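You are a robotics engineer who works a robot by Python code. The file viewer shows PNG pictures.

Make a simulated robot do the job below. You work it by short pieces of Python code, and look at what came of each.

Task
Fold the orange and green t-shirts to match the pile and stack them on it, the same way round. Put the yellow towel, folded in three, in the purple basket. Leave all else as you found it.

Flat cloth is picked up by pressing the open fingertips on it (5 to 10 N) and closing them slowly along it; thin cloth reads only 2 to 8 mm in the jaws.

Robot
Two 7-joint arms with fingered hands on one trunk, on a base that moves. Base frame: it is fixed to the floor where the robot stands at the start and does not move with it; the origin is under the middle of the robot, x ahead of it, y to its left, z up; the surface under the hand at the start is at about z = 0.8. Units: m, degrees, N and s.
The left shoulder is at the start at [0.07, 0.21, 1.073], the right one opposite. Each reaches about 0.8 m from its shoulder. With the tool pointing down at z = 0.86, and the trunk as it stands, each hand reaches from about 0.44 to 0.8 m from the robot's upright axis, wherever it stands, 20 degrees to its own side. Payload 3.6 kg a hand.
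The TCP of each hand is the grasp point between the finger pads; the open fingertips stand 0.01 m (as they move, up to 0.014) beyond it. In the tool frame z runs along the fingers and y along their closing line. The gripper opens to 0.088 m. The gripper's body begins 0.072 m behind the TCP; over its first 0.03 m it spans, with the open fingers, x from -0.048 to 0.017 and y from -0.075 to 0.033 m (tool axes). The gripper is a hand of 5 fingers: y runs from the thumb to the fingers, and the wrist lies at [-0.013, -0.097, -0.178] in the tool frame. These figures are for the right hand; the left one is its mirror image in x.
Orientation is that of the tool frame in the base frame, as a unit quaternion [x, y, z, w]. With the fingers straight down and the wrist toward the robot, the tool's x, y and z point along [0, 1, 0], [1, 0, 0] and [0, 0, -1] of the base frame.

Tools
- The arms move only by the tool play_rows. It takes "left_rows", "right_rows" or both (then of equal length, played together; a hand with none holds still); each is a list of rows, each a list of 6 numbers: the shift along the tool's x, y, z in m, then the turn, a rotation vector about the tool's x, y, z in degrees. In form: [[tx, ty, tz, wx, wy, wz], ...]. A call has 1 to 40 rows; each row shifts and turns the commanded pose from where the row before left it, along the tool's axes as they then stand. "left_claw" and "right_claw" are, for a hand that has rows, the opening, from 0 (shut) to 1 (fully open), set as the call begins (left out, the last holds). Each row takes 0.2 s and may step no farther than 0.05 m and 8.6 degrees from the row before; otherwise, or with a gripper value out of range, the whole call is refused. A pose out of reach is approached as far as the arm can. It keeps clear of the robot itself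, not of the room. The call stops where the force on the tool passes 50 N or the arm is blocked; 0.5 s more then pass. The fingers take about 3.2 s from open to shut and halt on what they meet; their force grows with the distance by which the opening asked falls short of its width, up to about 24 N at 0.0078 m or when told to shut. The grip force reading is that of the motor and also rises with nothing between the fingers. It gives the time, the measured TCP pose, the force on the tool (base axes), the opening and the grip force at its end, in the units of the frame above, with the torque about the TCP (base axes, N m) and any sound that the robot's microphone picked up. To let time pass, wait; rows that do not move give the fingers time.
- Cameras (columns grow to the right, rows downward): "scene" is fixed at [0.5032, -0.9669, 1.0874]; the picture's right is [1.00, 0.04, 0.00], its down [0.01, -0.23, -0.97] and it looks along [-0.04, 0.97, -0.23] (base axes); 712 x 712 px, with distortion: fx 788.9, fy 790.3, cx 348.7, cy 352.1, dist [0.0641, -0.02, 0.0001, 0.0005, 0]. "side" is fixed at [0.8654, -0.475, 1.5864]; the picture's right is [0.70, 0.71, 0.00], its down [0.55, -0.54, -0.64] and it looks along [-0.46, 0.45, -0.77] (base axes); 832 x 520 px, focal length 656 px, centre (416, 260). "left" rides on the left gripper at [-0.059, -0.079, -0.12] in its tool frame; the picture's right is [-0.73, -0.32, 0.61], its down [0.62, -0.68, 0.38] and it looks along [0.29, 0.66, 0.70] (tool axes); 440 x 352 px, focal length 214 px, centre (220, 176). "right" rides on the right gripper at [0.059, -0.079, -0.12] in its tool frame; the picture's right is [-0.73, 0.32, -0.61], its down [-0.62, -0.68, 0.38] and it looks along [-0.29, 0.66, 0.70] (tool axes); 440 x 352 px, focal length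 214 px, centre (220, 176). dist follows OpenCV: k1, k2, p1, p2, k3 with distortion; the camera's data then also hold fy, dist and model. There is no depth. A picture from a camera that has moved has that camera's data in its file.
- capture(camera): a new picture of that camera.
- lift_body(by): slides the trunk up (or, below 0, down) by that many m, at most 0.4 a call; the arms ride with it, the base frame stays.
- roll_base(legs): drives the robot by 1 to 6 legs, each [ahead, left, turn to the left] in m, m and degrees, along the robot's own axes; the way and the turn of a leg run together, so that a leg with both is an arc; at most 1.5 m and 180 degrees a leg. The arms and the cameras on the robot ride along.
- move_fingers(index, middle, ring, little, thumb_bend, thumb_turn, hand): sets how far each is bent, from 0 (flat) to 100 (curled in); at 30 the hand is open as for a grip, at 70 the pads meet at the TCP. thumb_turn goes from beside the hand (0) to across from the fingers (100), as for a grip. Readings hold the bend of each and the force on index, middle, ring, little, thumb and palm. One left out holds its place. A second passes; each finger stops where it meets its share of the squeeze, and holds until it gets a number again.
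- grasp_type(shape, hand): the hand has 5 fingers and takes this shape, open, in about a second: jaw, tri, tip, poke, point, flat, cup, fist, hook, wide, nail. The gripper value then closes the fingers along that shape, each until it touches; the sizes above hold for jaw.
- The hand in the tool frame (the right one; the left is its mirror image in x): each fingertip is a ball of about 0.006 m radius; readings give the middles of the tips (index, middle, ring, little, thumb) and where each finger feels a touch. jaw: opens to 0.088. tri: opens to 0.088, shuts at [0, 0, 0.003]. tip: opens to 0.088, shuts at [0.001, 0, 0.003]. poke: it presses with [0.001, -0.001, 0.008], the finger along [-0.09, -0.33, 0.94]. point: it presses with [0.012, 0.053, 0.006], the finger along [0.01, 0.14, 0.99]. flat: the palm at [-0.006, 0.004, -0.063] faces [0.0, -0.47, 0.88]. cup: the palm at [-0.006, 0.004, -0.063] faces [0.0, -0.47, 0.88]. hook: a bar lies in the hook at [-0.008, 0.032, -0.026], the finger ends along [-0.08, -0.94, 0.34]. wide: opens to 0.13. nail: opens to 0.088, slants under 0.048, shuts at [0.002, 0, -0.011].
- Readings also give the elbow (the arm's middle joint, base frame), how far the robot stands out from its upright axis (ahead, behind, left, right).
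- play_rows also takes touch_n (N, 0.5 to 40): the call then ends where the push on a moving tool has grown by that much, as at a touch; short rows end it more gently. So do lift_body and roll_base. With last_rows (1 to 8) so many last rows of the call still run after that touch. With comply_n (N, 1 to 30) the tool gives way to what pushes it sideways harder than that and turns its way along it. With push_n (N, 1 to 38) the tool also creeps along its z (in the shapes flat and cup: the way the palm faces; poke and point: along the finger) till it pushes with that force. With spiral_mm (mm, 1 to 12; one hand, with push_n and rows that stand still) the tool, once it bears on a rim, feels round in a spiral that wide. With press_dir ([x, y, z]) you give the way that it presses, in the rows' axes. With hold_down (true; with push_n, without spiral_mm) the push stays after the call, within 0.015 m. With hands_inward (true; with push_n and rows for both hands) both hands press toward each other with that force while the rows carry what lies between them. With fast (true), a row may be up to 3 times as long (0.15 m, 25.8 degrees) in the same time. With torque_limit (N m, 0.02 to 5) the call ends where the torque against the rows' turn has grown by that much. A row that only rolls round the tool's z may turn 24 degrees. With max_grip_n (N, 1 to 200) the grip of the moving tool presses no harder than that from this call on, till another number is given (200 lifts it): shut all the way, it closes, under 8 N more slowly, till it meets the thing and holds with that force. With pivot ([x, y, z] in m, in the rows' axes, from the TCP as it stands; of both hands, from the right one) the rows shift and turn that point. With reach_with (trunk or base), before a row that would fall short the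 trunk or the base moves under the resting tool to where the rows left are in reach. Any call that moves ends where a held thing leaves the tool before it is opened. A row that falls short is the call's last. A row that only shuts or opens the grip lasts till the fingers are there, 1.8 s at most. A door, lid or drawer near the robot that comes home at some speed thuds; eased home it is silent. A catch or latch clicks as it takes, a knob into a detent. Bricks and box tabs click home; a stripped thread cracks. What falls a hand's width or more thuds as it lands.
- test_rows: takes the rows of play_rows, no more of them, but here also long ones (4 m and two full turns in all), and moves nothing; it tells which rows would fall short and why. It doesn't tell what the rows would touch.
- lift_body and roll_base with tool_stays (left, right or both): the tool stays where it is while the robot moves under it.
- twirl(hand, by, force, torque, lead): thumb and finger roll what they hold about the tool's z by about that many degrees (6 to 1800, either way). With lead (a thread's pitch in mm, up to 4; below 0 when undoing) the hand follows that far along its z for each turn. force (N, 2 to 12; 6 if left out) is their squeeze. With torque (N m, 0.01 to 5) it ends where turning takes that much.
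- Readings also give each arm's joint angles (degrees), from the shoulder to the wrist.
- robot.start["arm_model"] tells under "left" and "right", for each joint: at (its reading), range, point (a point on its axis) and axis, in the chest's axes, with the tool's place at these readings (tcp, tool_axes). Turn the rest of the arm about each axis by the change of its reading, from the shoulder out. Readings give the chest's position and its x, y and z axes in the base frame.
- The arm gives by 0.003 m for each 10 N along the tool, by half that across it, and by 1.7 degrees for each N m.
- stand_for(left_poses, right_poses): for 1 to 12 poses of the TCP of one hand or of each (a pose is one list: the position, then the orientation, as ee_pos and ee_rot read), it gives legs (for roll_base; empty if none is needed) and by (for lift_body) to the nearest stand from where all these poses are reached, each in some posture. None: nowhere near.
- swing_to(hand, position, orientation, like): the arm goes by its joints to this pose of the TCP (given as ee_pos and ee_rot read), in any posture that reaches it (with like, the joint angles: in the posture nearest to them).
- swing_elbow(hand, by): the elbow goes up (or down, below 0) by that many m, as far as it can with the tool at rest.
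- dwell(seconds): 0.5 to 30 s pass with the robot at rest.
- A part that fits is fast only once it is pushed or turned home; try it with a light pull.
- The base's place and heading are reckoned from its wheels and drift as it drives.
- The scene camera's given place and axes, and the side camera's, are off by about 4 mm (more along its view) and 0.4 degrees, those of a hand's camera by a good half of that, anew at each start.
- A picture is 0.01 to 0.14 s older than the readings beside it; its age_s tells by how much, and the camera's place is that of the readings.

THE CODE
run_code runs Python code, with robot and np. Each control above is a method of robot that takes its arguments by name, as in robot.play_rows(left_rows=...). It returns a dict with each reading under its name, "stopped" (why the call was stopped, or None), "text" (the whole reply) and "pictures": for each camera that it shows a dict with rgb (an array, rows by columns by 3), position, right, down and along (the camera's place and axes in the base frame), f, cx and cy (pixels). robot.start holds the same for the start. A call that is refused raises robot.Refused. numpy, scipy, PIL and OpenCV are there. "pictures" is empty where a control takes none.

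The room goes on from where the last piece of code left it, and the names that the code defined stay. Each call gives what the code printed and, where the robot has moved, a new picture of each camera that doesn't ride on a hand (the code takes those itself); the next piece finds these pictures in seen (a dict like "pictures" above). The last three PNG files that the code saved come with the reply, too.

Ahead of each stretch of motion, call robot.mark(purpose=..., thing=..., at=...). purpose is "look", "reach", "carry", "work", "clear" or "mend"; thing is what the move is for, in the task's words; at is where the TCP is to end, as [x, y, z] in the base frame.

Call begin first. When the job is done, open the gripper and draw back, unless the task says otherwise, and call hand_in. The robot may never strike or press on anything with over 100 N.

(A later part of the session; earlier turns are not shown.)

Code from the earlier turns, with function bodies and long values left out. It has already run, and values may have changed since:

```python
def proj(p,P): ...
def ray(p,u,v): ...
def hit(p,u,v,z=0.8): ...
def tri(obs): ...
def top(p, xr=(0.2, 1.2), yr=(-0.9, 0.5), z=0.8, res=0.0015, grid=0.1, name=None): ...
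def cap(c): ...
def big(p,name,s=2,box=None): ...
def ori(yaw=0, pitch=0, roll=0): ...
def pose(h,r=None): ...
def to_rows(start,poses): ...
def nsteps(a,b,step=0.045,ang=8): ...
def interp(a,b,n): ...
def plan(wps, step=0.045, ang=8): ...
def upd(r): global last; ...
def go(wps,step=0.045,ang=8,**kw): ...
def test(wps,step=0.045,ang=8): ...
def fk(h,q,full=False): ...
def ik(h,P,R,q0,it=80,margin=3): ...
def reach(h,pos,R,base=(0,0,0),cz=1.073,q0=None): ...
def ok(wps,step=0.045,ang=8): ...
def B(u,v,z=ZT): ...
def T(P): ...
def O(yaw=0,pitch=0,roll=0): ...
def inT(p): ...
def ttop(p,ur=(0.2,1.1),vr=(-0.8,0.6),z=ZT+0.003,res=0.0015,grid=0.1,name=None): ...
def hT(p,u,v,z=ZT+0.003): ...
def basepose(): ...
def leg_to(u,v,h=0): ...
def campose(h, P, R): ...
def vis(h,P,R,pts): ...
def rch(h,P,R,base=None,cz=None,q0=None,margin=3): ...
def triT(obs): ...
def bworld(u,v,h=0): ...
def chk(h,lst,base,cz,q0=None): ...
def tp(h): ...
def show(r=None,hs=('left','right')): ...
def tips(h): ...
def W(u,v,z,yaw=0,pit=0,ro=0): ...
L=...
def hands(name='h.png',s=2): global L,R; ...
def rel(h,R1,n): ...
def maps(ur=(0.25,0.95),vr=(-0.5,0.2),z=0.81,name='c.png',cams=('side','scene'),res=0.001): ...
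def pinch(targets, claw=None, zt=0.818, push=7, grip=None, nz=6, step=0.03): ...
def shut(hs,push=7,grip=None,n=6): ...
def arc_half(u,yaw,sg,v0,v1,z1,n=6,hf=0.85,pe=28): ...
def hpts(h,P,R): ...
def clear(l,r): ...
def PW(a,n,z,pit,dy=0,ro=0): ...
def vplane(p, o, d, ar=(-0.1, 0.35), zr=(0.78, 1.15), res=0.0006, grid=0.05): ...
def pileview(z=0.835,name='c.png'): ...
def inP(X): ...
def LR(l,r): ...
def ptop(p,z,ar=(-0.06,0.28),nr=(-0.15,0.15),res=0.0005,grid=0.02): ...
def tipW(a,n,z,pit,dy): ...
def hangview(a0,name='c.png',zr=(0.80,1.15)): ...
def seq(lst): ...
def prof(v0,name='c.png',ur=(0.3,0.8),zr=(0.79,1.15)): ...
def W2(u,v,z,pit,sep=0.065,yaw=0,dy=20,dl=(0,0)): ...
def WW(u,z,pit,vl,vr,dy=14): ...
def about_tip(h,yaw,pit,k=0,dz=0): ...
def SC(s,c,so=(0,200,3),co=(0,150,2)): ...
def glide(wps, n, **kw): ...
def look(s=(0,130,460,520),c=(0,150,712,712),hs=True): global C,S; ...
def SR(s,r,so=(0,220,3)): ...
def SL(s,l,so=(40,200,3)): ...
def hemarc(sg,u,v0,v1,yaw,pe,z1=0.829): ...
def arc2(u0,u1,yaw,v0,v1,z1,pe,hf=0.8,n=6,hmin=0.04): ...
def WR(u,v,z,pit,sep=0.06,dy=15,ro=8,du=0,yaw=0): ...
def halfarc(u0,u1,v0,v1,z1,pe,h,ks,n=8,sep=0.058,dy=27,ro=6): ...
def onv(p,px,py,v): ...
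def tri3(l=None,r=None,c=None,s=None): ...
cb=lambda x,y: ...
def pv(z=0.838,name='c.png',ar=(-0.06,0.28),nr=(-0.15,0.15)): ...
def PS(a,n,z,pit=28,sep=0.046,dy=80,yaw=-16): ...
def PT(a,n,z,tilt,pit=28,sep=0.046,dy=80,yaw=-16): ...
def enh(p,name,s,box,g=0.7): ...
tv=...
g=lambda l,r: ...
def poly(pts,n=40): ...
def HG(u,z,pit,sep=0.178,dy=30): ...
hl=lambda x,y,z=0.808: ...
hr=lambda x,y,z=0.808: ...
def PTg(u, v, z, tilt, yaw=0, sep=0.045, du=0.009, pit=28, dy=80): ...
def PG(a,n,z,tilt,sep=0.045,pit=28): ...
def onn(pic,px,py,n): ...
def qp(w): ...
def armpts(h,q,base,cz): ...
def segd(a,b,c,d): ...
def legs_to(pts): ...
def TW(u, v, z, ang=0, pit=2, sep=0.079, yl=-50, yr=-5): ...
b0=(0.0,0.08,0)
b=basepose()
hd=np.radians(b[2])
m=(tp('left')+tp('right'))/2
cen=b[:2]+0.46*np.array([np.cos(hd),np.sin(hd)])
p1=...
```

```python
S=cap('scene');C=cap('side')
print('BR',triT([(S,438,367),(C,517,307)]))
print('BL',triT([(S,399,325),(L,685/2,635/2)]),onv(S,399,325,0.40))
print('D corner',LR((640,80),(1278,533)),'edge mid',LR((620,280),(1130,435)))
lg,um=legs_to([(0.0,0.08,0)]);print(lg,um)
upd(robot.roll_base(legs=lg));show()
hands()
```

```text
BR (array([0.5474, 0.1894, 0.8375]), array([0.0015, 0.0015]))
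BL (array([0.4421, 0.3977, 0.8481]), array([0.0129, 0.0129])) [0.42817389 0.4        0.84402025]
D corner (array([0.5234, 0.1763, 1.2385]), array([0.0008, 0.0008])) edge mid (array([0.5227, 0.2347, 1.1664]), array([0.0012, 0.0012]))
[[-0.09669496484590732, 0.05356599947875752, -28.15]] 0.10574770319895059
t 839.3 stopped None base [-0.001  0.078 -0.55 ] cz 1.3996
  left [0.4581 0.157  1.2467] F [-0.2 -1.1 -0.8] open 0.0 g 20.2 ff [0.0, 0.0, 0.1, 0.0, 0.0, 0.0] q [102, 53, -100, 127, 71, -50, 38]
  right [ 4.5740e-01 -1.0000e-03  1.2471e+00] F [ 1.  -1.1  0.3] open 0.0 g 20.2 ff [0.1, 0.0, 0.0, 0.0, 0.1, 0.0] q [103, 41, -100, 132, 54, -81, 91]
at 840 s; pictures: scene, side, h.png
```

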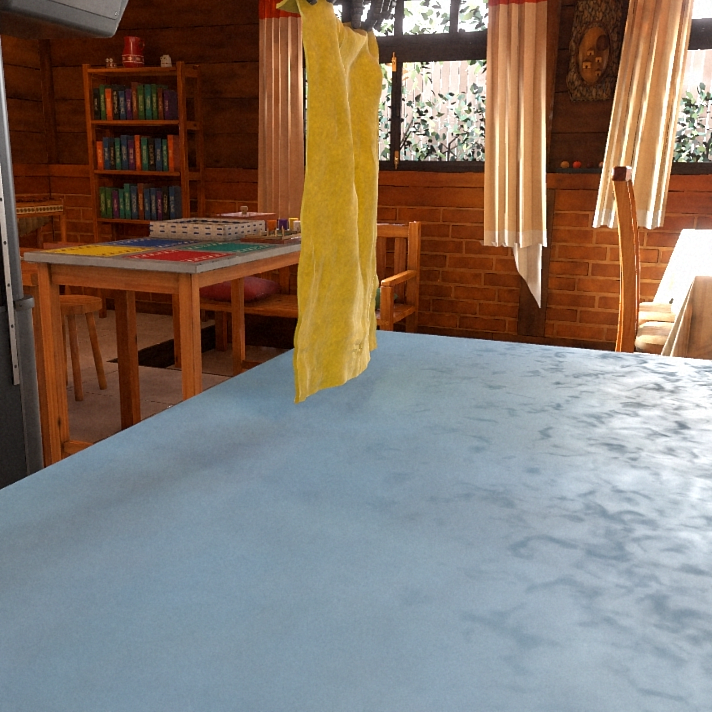

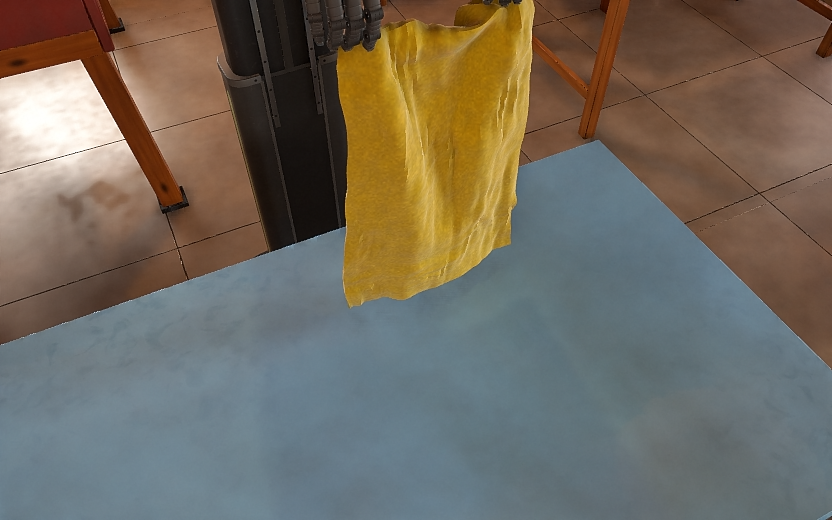

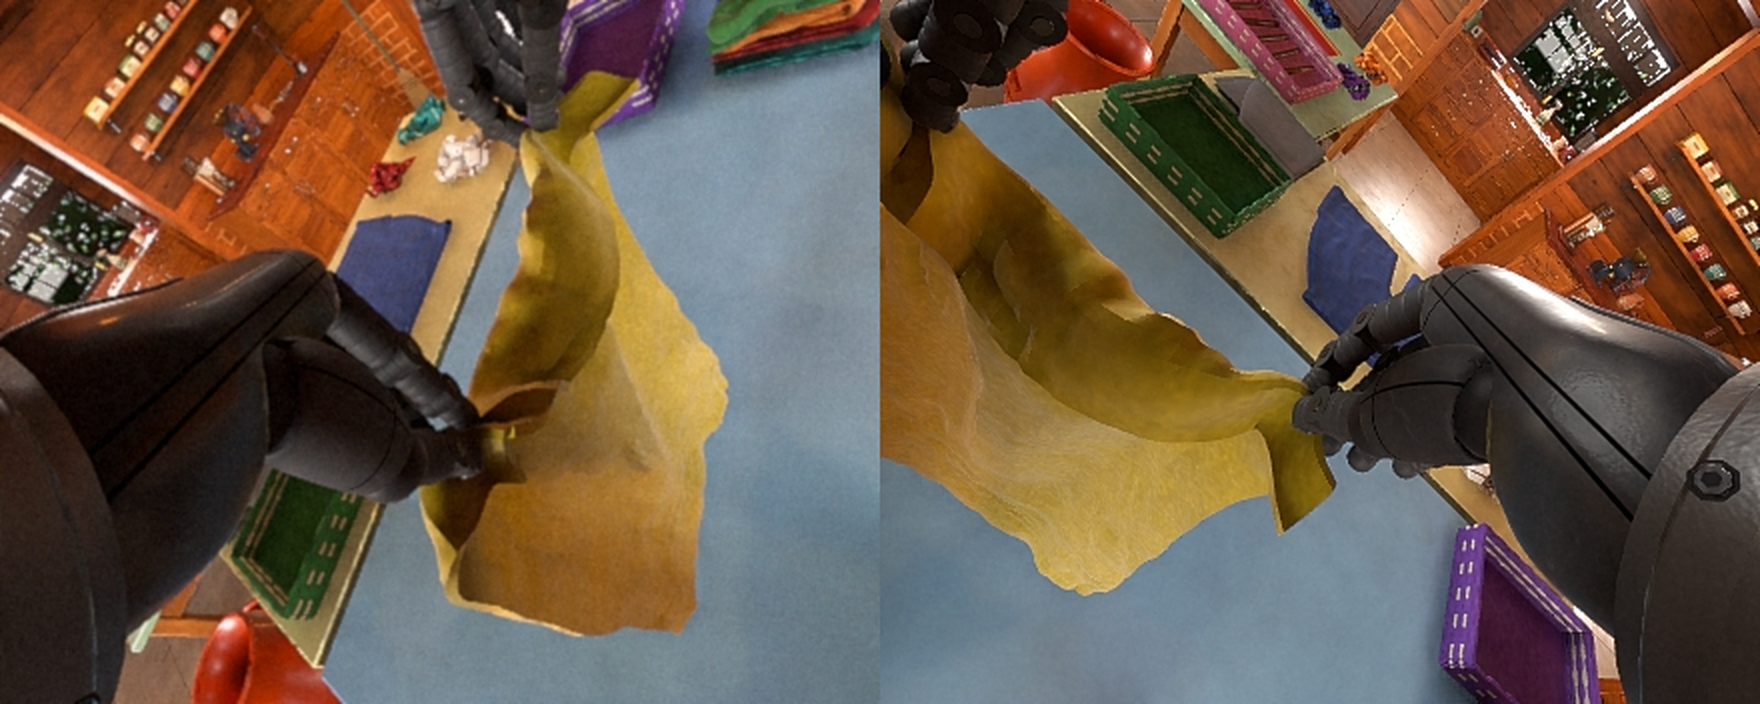

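```python
vt=0.078
robot.mark(purpose='work',thing='yellow towel',at=list(B(0.62,vt,0.825)))
p2=[TW(0.44,vt,1.225,0,4,0.086,-45,8),TW(0.445,vt,1.205,0,4,0.087,-45,8),TW(0.485,vt,1.172,0,5,0.087,-45,8),TW(0.57,vt,1.095,0,8,0.087,-45,8)]
if ok(seq(p2),0.015,5):
    go(seq(p2),step=0.015,ang=5)
    hands()
```

```text
t 844.2 stopped None base [-0.001  0.078 -0.55 ] cz 1.3992
  left [0.5707 0.1648 1.0945] F [ 0.1 -0.4 -0.7] open 0.0 g 19.7 ff [0.1, 0.0, 0.1, 0.0, 0.1, 0.0] q [84, 41, -108, 96, 64, -26, 26]
  right [ 0.5708 -0.0094  1.0943] F [-0.4 -0.8  0. ] open 0.0 g 20.1 ff [0.0, 0.1, 0.0, 0.0, 0.0, 0.0] q [91, 33, -117, 104, 32, -54, 92]
at 845 s; pictures: scene, side, h.png
```

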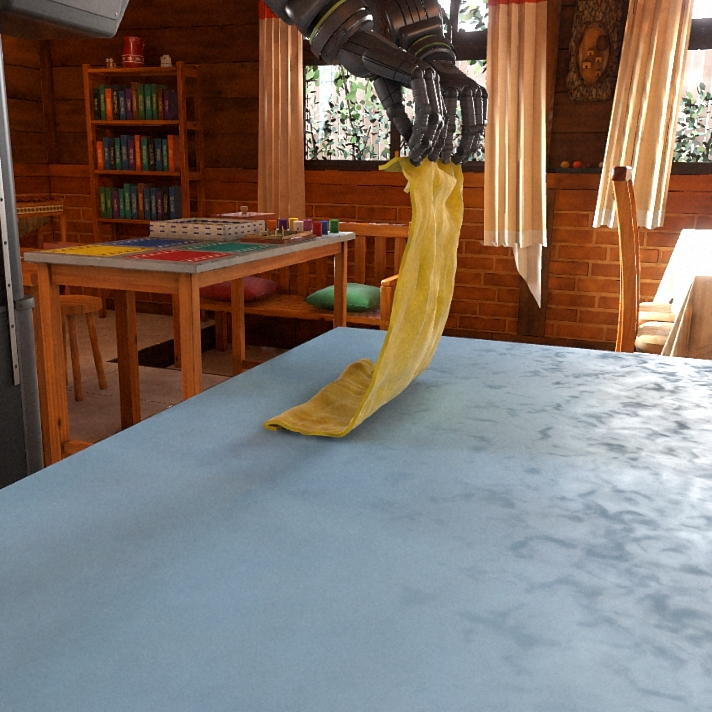

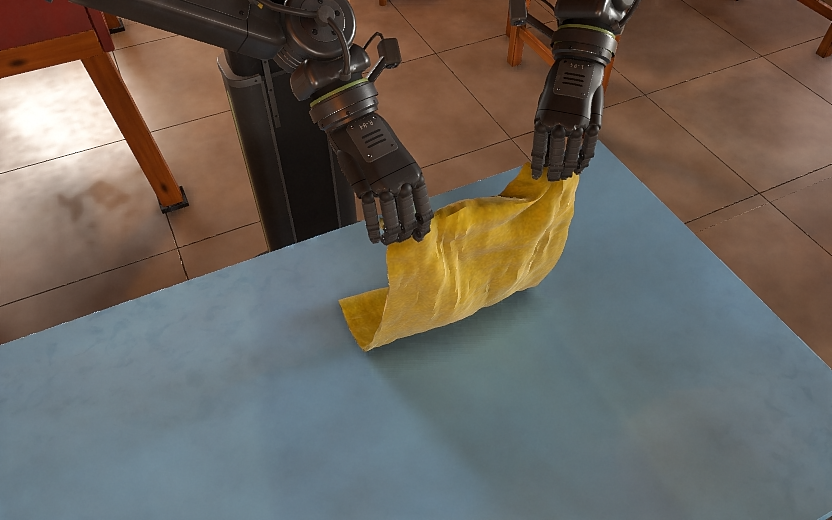

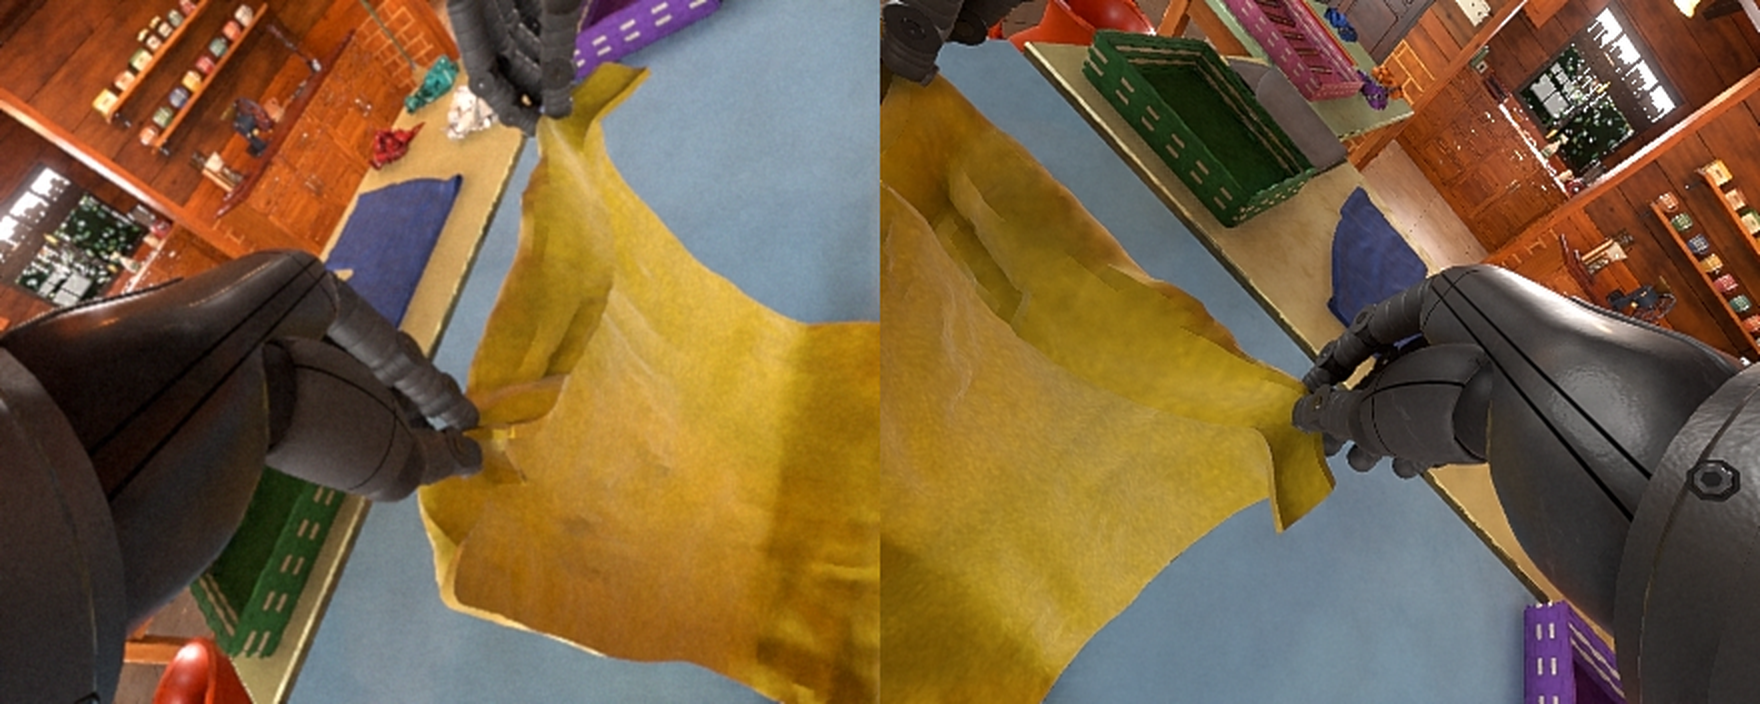

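```python
S=cap('scene');C=cap('side')
NR=triT([(S,264,426),(C,339,300)])[0];print('near-right fixed',NR)
# offset odometry - fixed, from the right fingertips
print('tips',np.round(tips('right'),3))
print('mid tip fixed',triT([(S,417,165),(C,406,240)]))
upd(robot.lift_body(by=-0.18,tool_stays='both'));show()
p3=[TW(0.63,vt,1.035,0,12,0.087,-45,8),TW(0.69,vt,0.975,0,18,0.087,-45,8),TW(0.735,vt,0.93,0,22,0.087,-45,8)]
p4=[TW(0.735,vt,0.905,0,22,0.087,-45,8),TW(0.70,vt,0.88,0,18,0.087,-45,8),TW(0.62,vt,0.83,0,10,0.087,-50,0)]
print(ok(seq(p3+p4),0.02,5))
```

```text
near-right fixed [ 0.4101 -0.0265  0.8113]
tips [[ 5.910e-01 -1.000e-03  1.095e+00]
 [ 5.770e-01 -1.700e-02  1.089e+00]
 [ 5.800e-01 -3.200e-02  1.095e+00]
 [ 5.820e-01 -4.400e-02  1.105e+00]
 [ 5.770e-01 -4.000e-03  1.096e+00]]
mid tip fixed (array([0.566 , 0.0117, 1.0851]), array([0.0015, 0.0015]))
t 849.5 stopped None base [-0.001  0.078 -0.55 ] cz 1.2188
  left [0.5704 0.1646 1.0953] F [-0.1 -1.5 -1.6] open 0.0 g 20.0 ff [0.0, 0.0, 0.0, 0.0, 0.0, 0.0] q [104, 45, -102, 102, 88, -43, 16]
  right [ 0.5707 -0.0088  1.0952] F [-0.1 -1.1  0.1] open 0.0 g 20.2 ff [0.1, 0.0, 0.1, 0.1, 0.0, 0.0] q [113, 36, -111, 109, 61, -60, 76]
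True
at 850 s; pictures: scene, side
```

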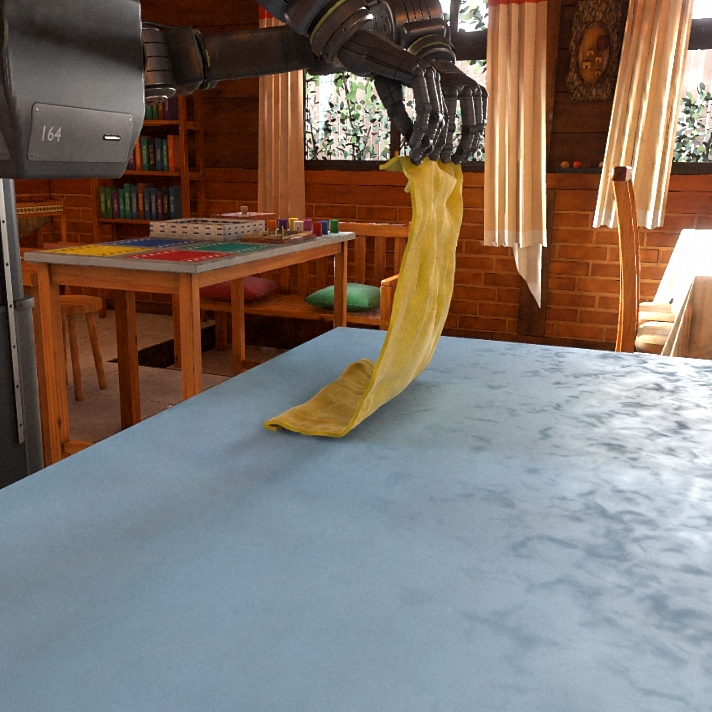

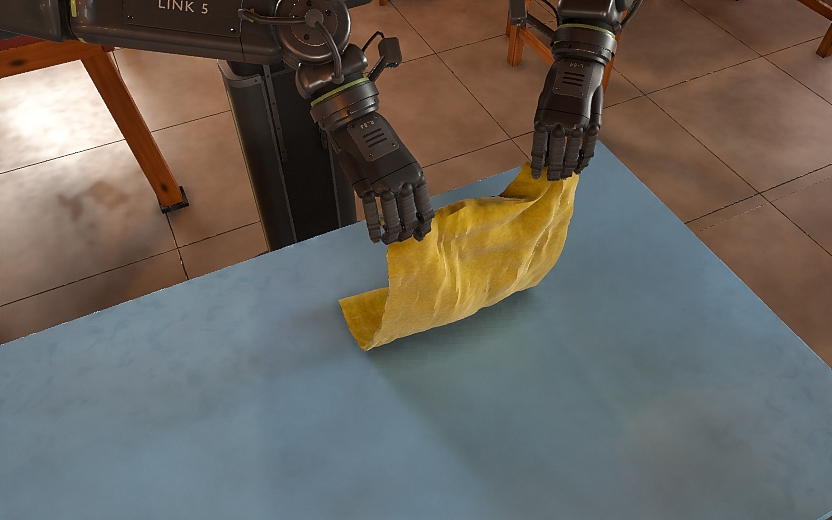

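```python
go(seq(p3),step=0.02,ang=5)
hands();S=cap('scene');C=cap('side')
enh(S,'a.png',3,(240,240,640,470),0.8)
```

```text
t 853.1 stopped None base [-0.001  0.078 -0.55 ] cz 1.2186
  left [0.7353 0.1651 0.9283] F [ 0.5 -1.8 -1.4] open 0.0 g 19.9 ff [0.1, 0.0, 0.0, 0.1, 0.0, 0.0] q [69, 19, -75, 40, 114, -31, -52]
  right [ 0.7355 -0.0107  0.9306] F [ 0.  -1.9  1.3] open 0.0 g 19.3 ff [0.0, 0.0, 0.1, 0.0, 0.0, 0.0] q [84, 19, -112, 63, 25, -33, 87]
at 853 s; pictures: scene, side, h.png, a.png
```

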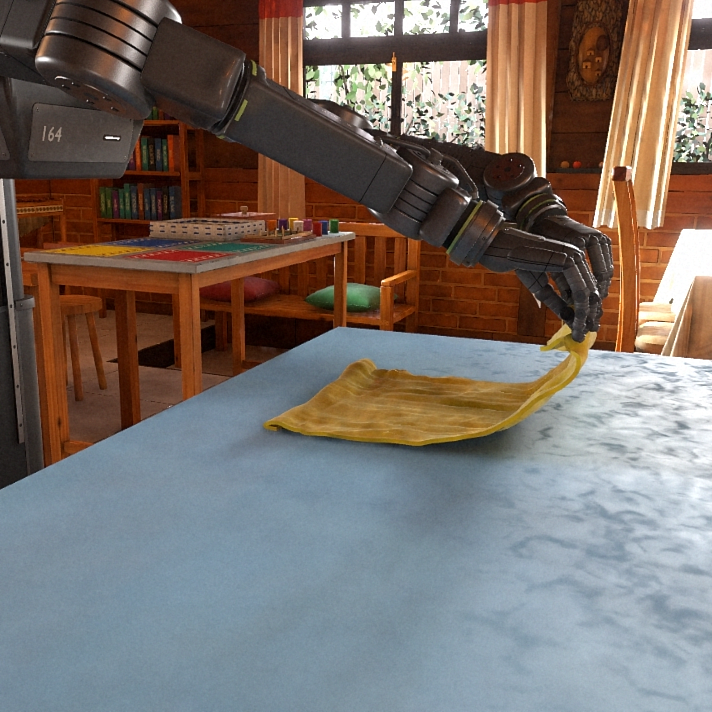

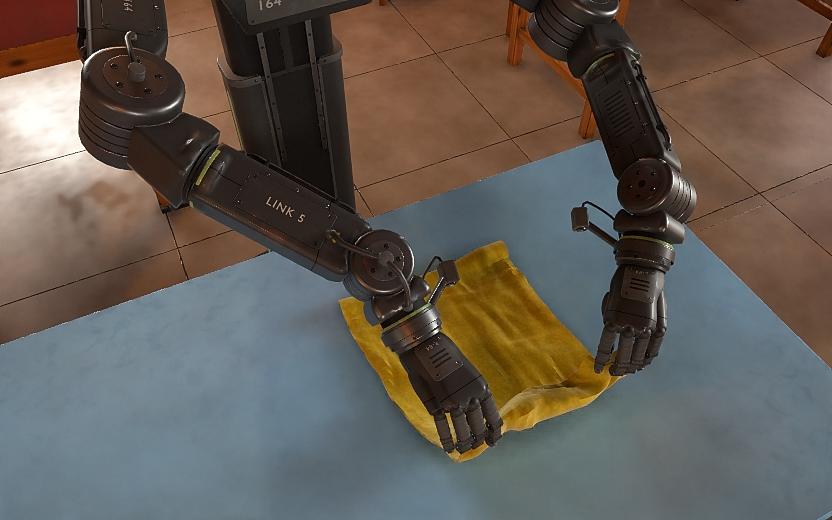

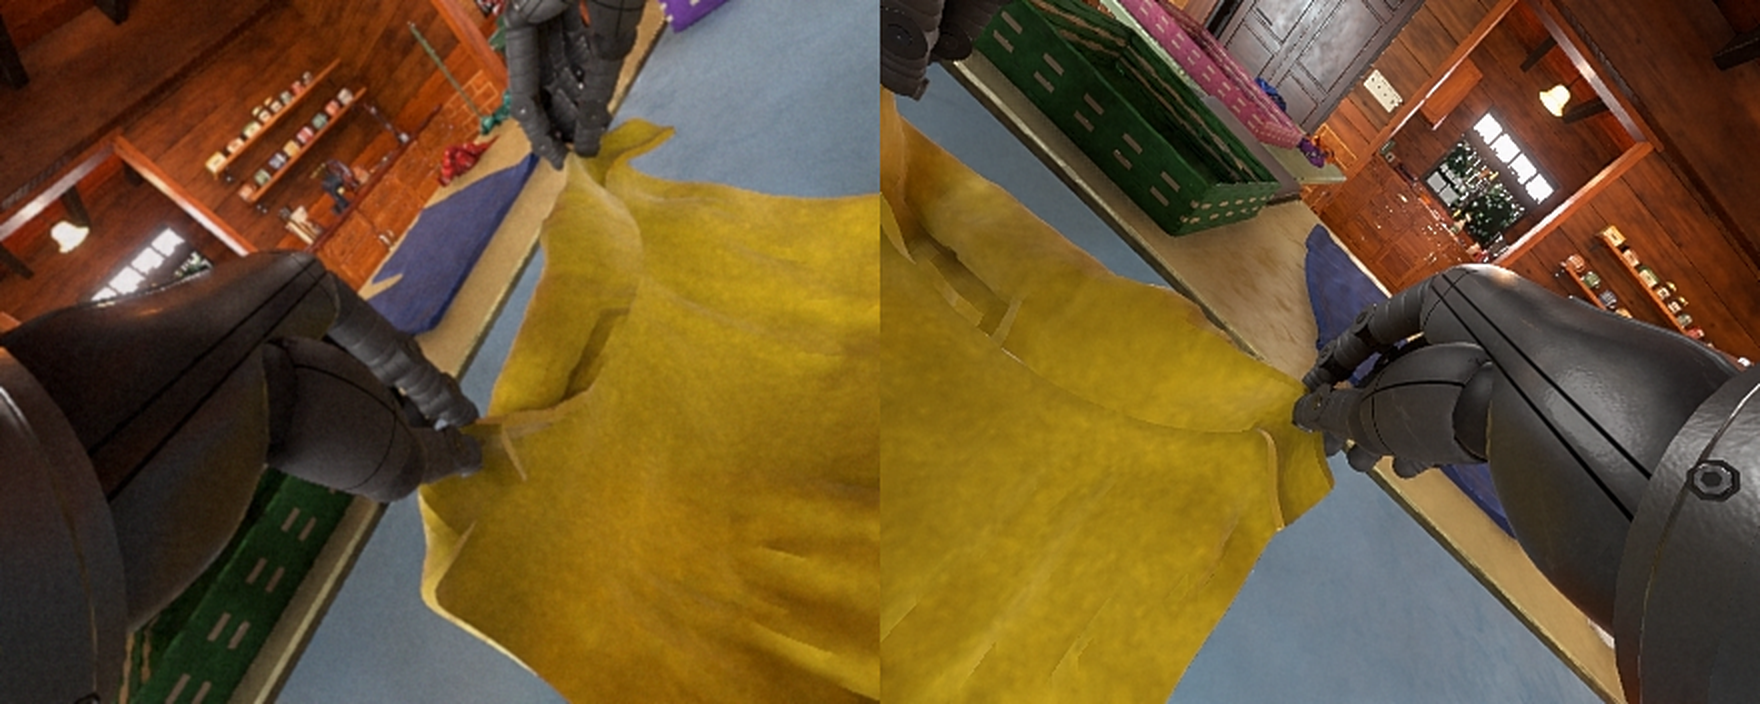

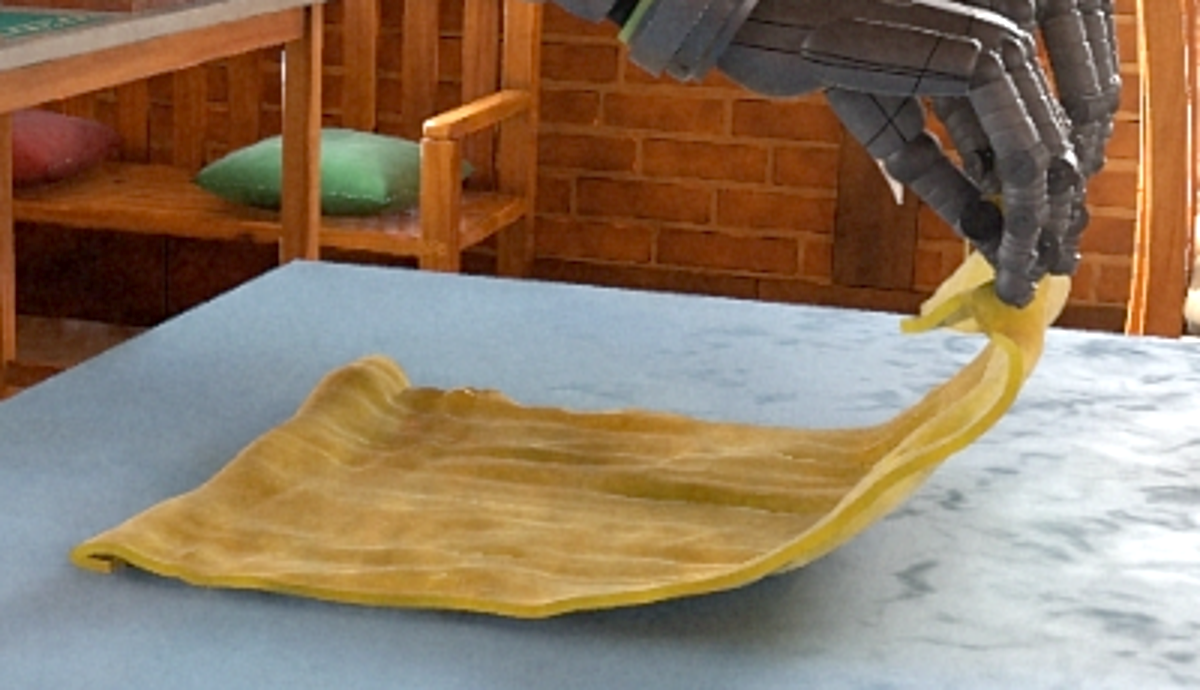

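```python
upd(robot.roll_base(legs=[leg_to(0.095,0.078,-0.5)]));show()
S=cap('scene');C=cap('side')
enh(S,'a.png',3,(300,240,712,470),0.8)
```

```text
t 854.8 stopped None base [ 0.094  0.079 -0.35 ] cz 1.2186
  left [0.8304 0.1642 0.9272] F [-0.6 -2.4 -1.4] open 0.0 g 19.9 ff [0.1, 0.0, 0.1, 0.1, 0.0, 0.0] q [69, 18, -74, 40, 114, -31, -52]
  right [ 0.8298 -0.0106  0.9292] F [-0.5 -1.6 -0.2] open 0.0 g 19.7 ff [0.1, 0.0, 0.0, 0.0, 0.0, 0.1] q [84, 19, -112, 63, 25, -33, 87]
at 855 s; pictures: scene, side, a.png
```

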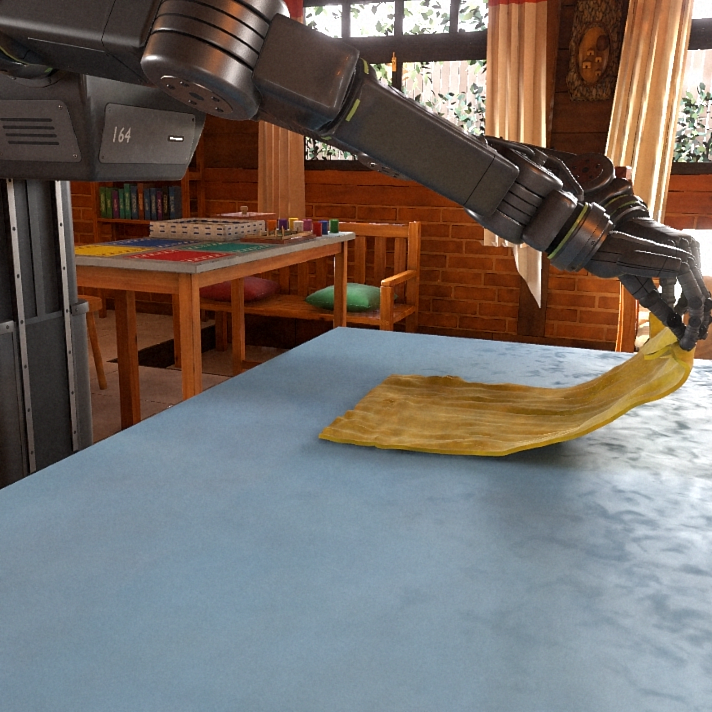

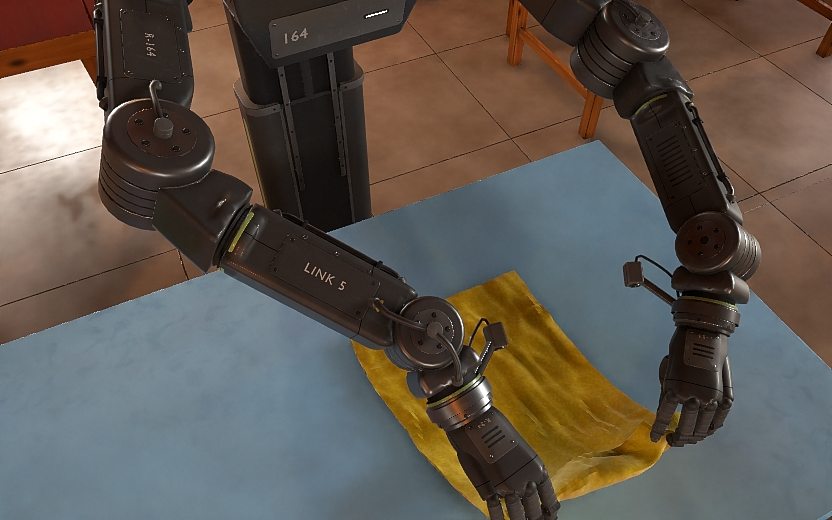

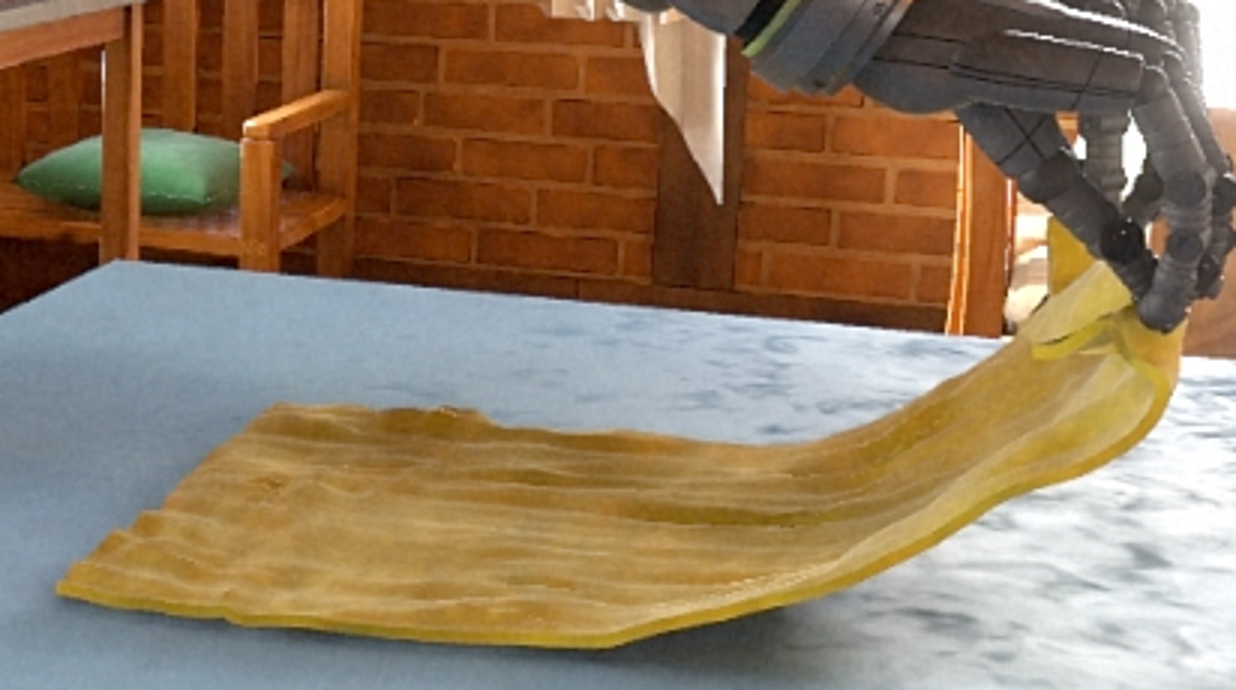

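```python
NRf=hT(S,319,436.5,0.809);NLf=triT([(S,392,375),(C,515,270)]);print(NRf,NLf,hT(C,515,270,0.809))
print('edge pts',[np.round(hT(C,*p,0.809),3) for p in ((352,342),(385,402),(420,450))],[np.round(hT(C,*p,0.809),3) for p in ((555,320),(590,365))])
pts_=[(319,437),(400,448),(502,454),(570,440),(630,408),(668,395),(688,375),(680,357),(645,357)]
P=np.array([onv(S,*p,v) for p,v in zip(pts_,(-0.043,-0.04,-0.04,-0.035,-0.03,-0.025,-0.02,-0.015,-0.01))]);print(np.round(P,3),np.linalg.norm(np.diff(P,axis=0),axis=1).sum())
hands();tv((0.42,0.9),(-0.1,0.3),0.809,0.0007,[C],'c.png',0.05)
```

```text
[ 0.4757 -0.0297  0.809 ] (array([0.4708, 0.237 , 0.8081]), array([0.0009, 0.0009])) [0.4724 0.2364 0.809 ]
edge pts [array([ 0.485, -0.036,  0.809]), array([ 0.589, -0.032,  0.809]), array([ 0.668, -0.02 ,  0.809])] [array([0.576, 0.24 , 0.809]), array([0.659, 0.242, 0.809])]
[[ 0.481 -0.043  0.814]
 [ 0.568 -0.04   0.812]
 [ 0.669 -0.04   0.82 ]
 [ 0.729 -0.035  0.84 ]
 [ 0.778 -0.03   0.875]
 [ 0.808 -0.025  0.889]
 [ 0.822 -0.02   0.907]
 [ 0.815 -0.015  0.921]
 [ 0.787 -0.01   0.918]] 0.4149350604591592
at 855 s; pictures: h.png, c.png
```

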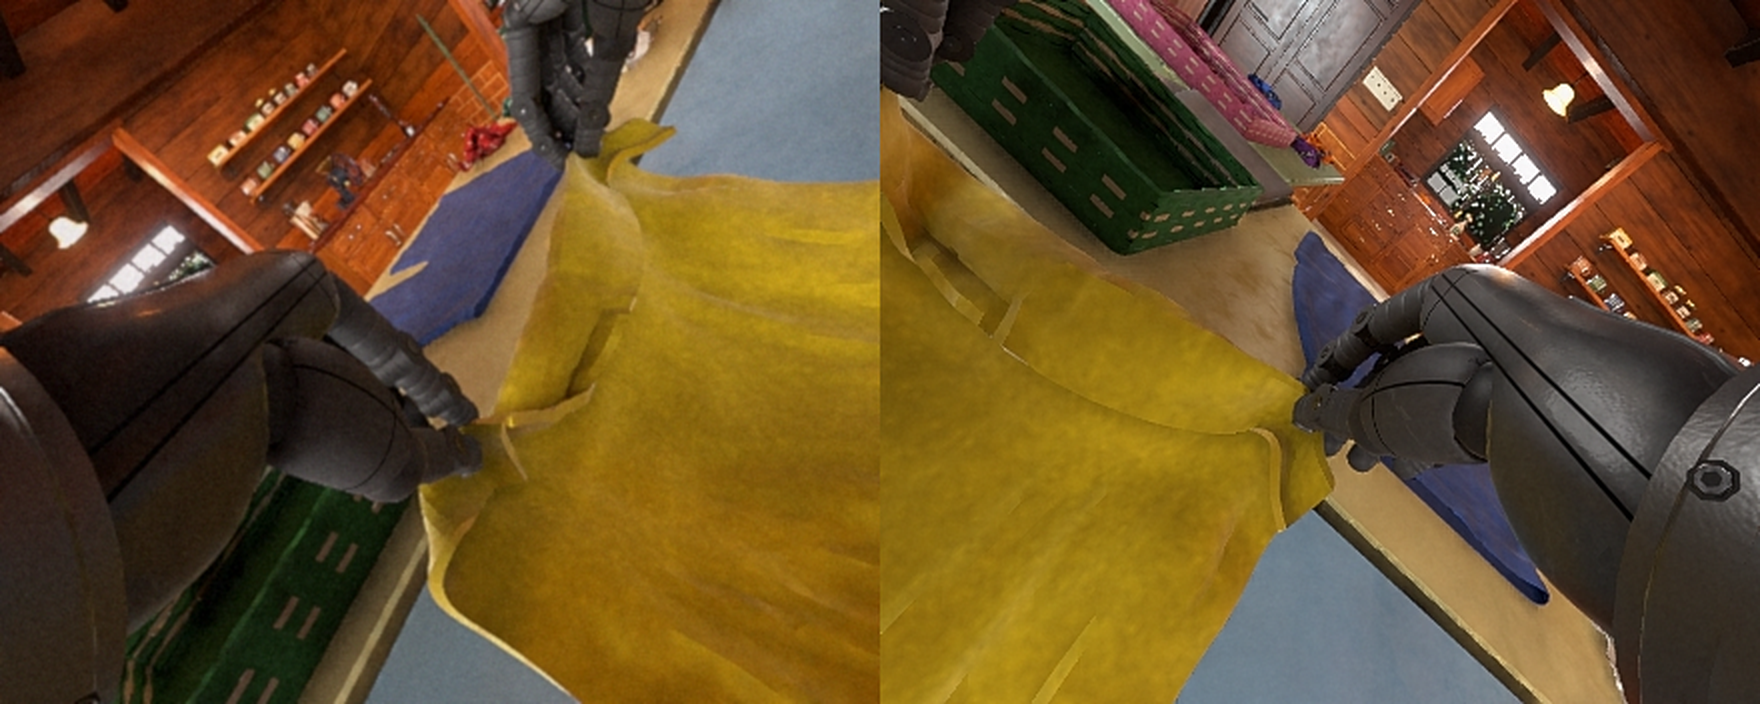

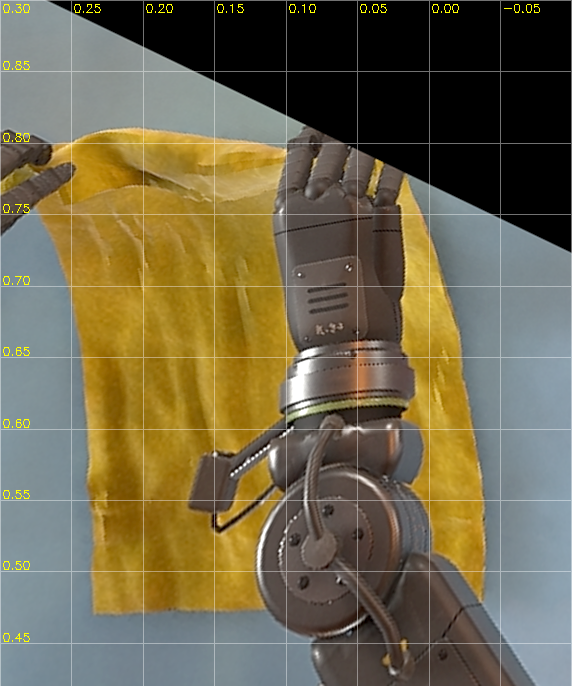

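```python
robot.mark(purpose='work',thing='yellow towel',at=list(B(0.668,0.057,0.826)))
p4=[TW(0.826,0.072,0.89,0,22,0.087,-45,8),TW(0.795,0.066,0.888,0,18,0.087,-47,6),TW(0.75,0.06,0.892,0,12,0.087,-48,4),TW(0.705,0.057,0.88,0,6,0.087,-50,2),TW(0.67,0.057,0.858,0,2,0.087,-52,0)]
if ok(seq(p4+[TW(0.668,0.057,0.826,0,2,0.087,-55,-5)]),0.012,4):
    go(seq(p4),step=0.012,ang=4)
    hands();S=cap('scene');C=cap('side')
    enh(S,'a.png',3,(300,280,712,480),0.8)
```

```text
t 859.5 stopped None base [ 0.094  0.079 -0.35 ] cz 1.2186
  left [0.668  0.1439 0.8588] F [-0.1 -0.7  0.4] open 0.0 g 19.4 ff [0.0, 0.0, 0.0, 0.0, 0.0, 0.0] q [78, 33, -106, 83, 79, -27, 4]
  right [ 0.6686 -0.0306  0.8584] F [ 0.6 -0.4  0.2] open 0.0 g 20.3 ff [0.0, 0.0, 0.1, 0.0, 0.0, 0.0] q [82, 31, -114, 94, 35, -55, 91]
at 860 s; pictures: scene, side, h.png, a.png
```

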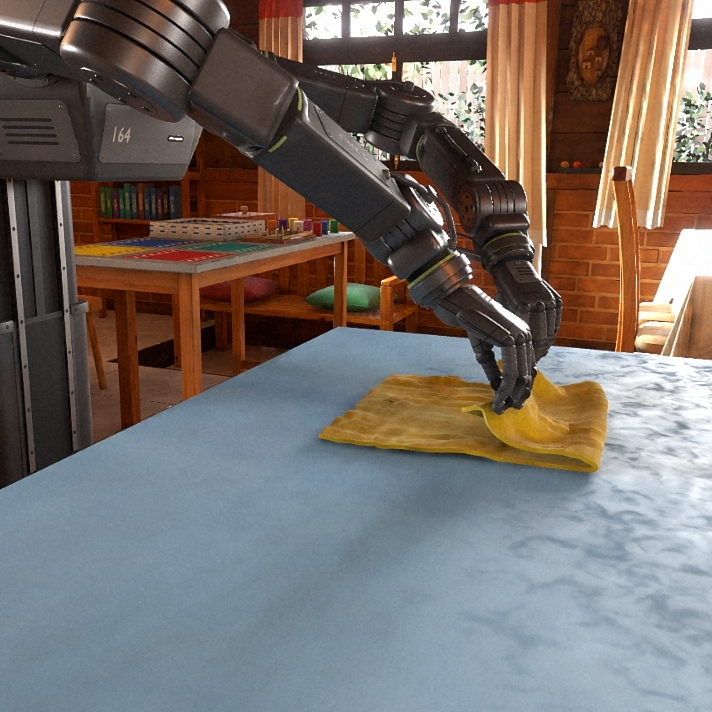

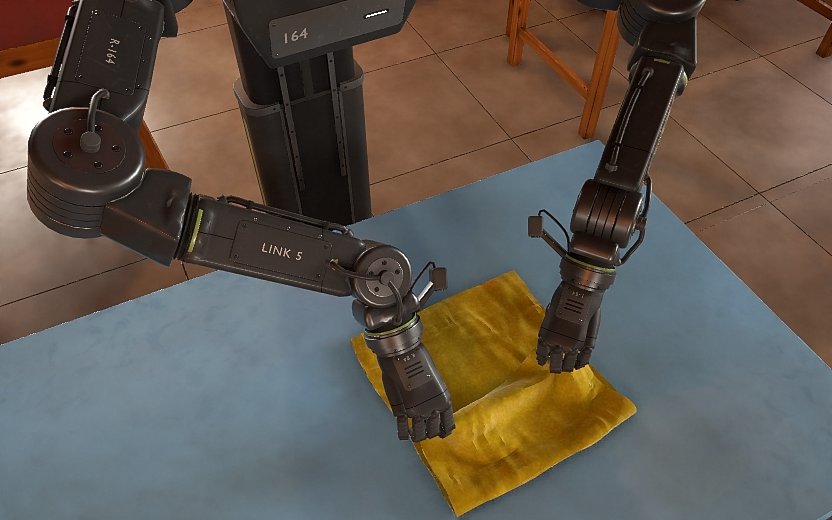

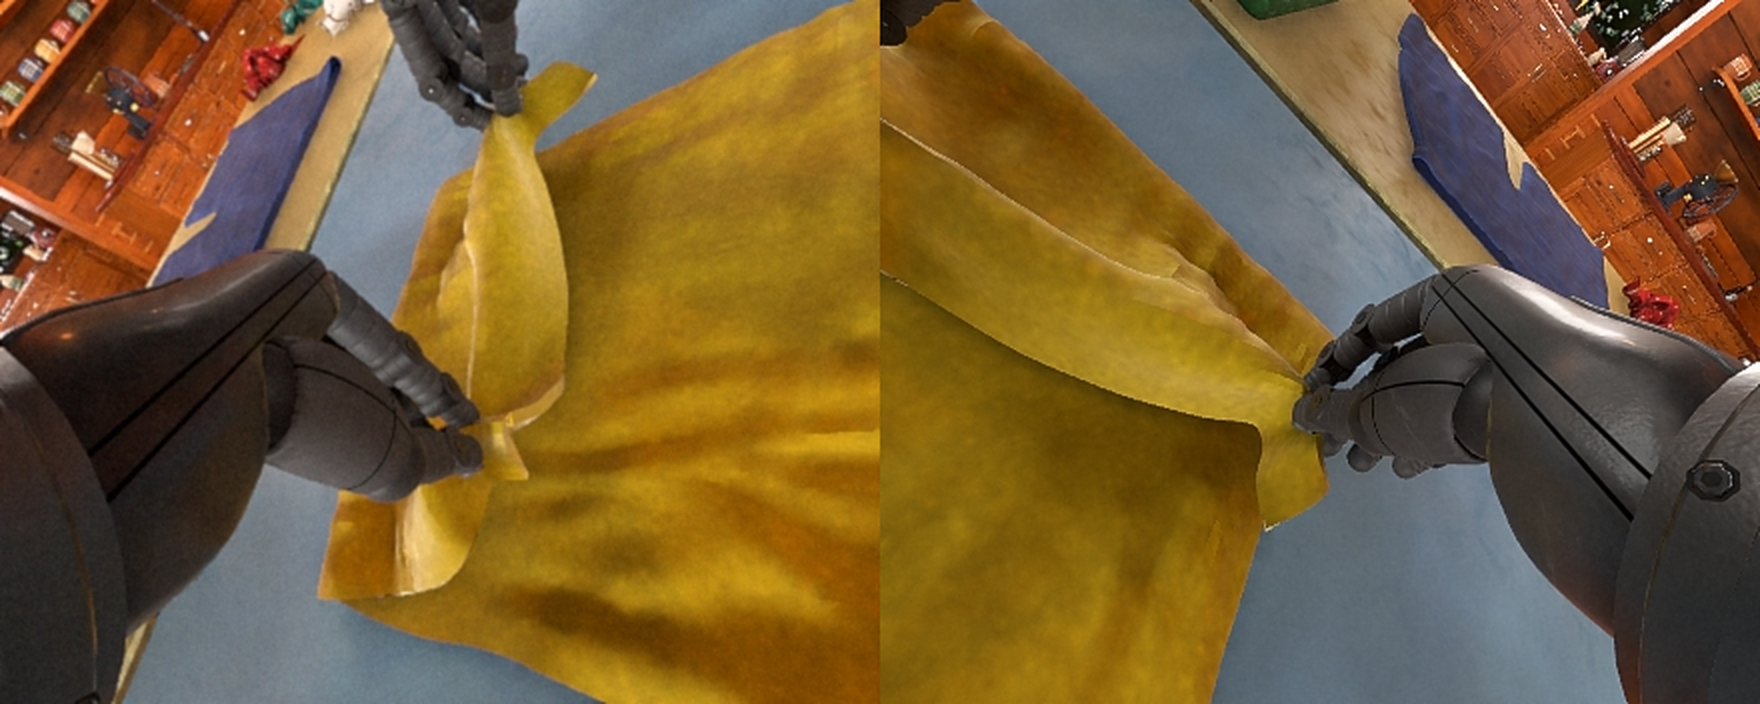

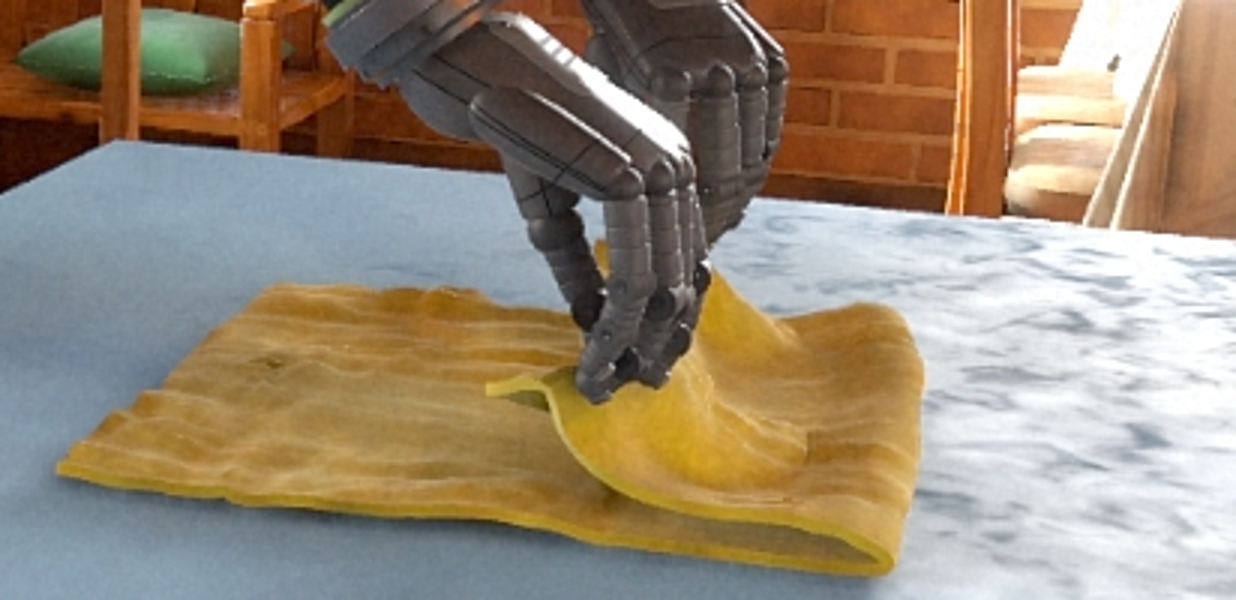

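```python
print('foldR',triT([(S,597,468),(C,458,517)]),'foldL',triT([(S,603,388),(C,636,410)]))
print('nearR',triT([(S,319,436),(C,350,339)]),'nearL',hT(C,515,270,0.809))
print('foldL odom',hl(320,598,0.818),'foldR odom',hl(440,185,0.818),'D',LR((597,75),(1266,530)))
pts_=[(597,466),(585,458),(560,453),(525,450),(500,441),(487,424),(482,408),(463,410)]
P=np.array([onv(S,*p,-0.03) for p in pts_]);print(np.round(P,3),np.linalg.norm(np.diff(P,axis=0),axis=1).sum())
tv((0.42,0.85),(-0.1,0.3),0.815,0.0007,[C,L],'c.png',0.05)
```

```text
foldR (array([ 0.7568, -0.0148,  0.8077]), array([0.0034, 0.0034])) foldL (array([0.7417, 0.2539, 0.8136]), array([0.0003, 0.0003]))
nearR (array([ 0.4798, -0.0374,  0.8121]), array([0.0009, 0.0009])) nearL [0.4724 0.2364 0.809 ]
foldL odom [0.7672 0.2219] foldR odom [ 0.7616 -0.0463] D (array([ 0.6363, -0.0355,  0.8464]), array([0., 0.]))
[[ 0.754 -0.03   0.816]
 [ 0.743 -0.03   0.823]
 [ 0.721 -0.03   0.824]
 [ 0.689 -0.03   0.823]
 [ 0.665 -0.03   0.829]
 [ 0.652 -0.03   0.844]
 [ 0.646 -0.03   0.86 ]
 [ 0.628 -0.03   0.856]] 0.14712951826375645
at 860 s; pictures: c.png
```

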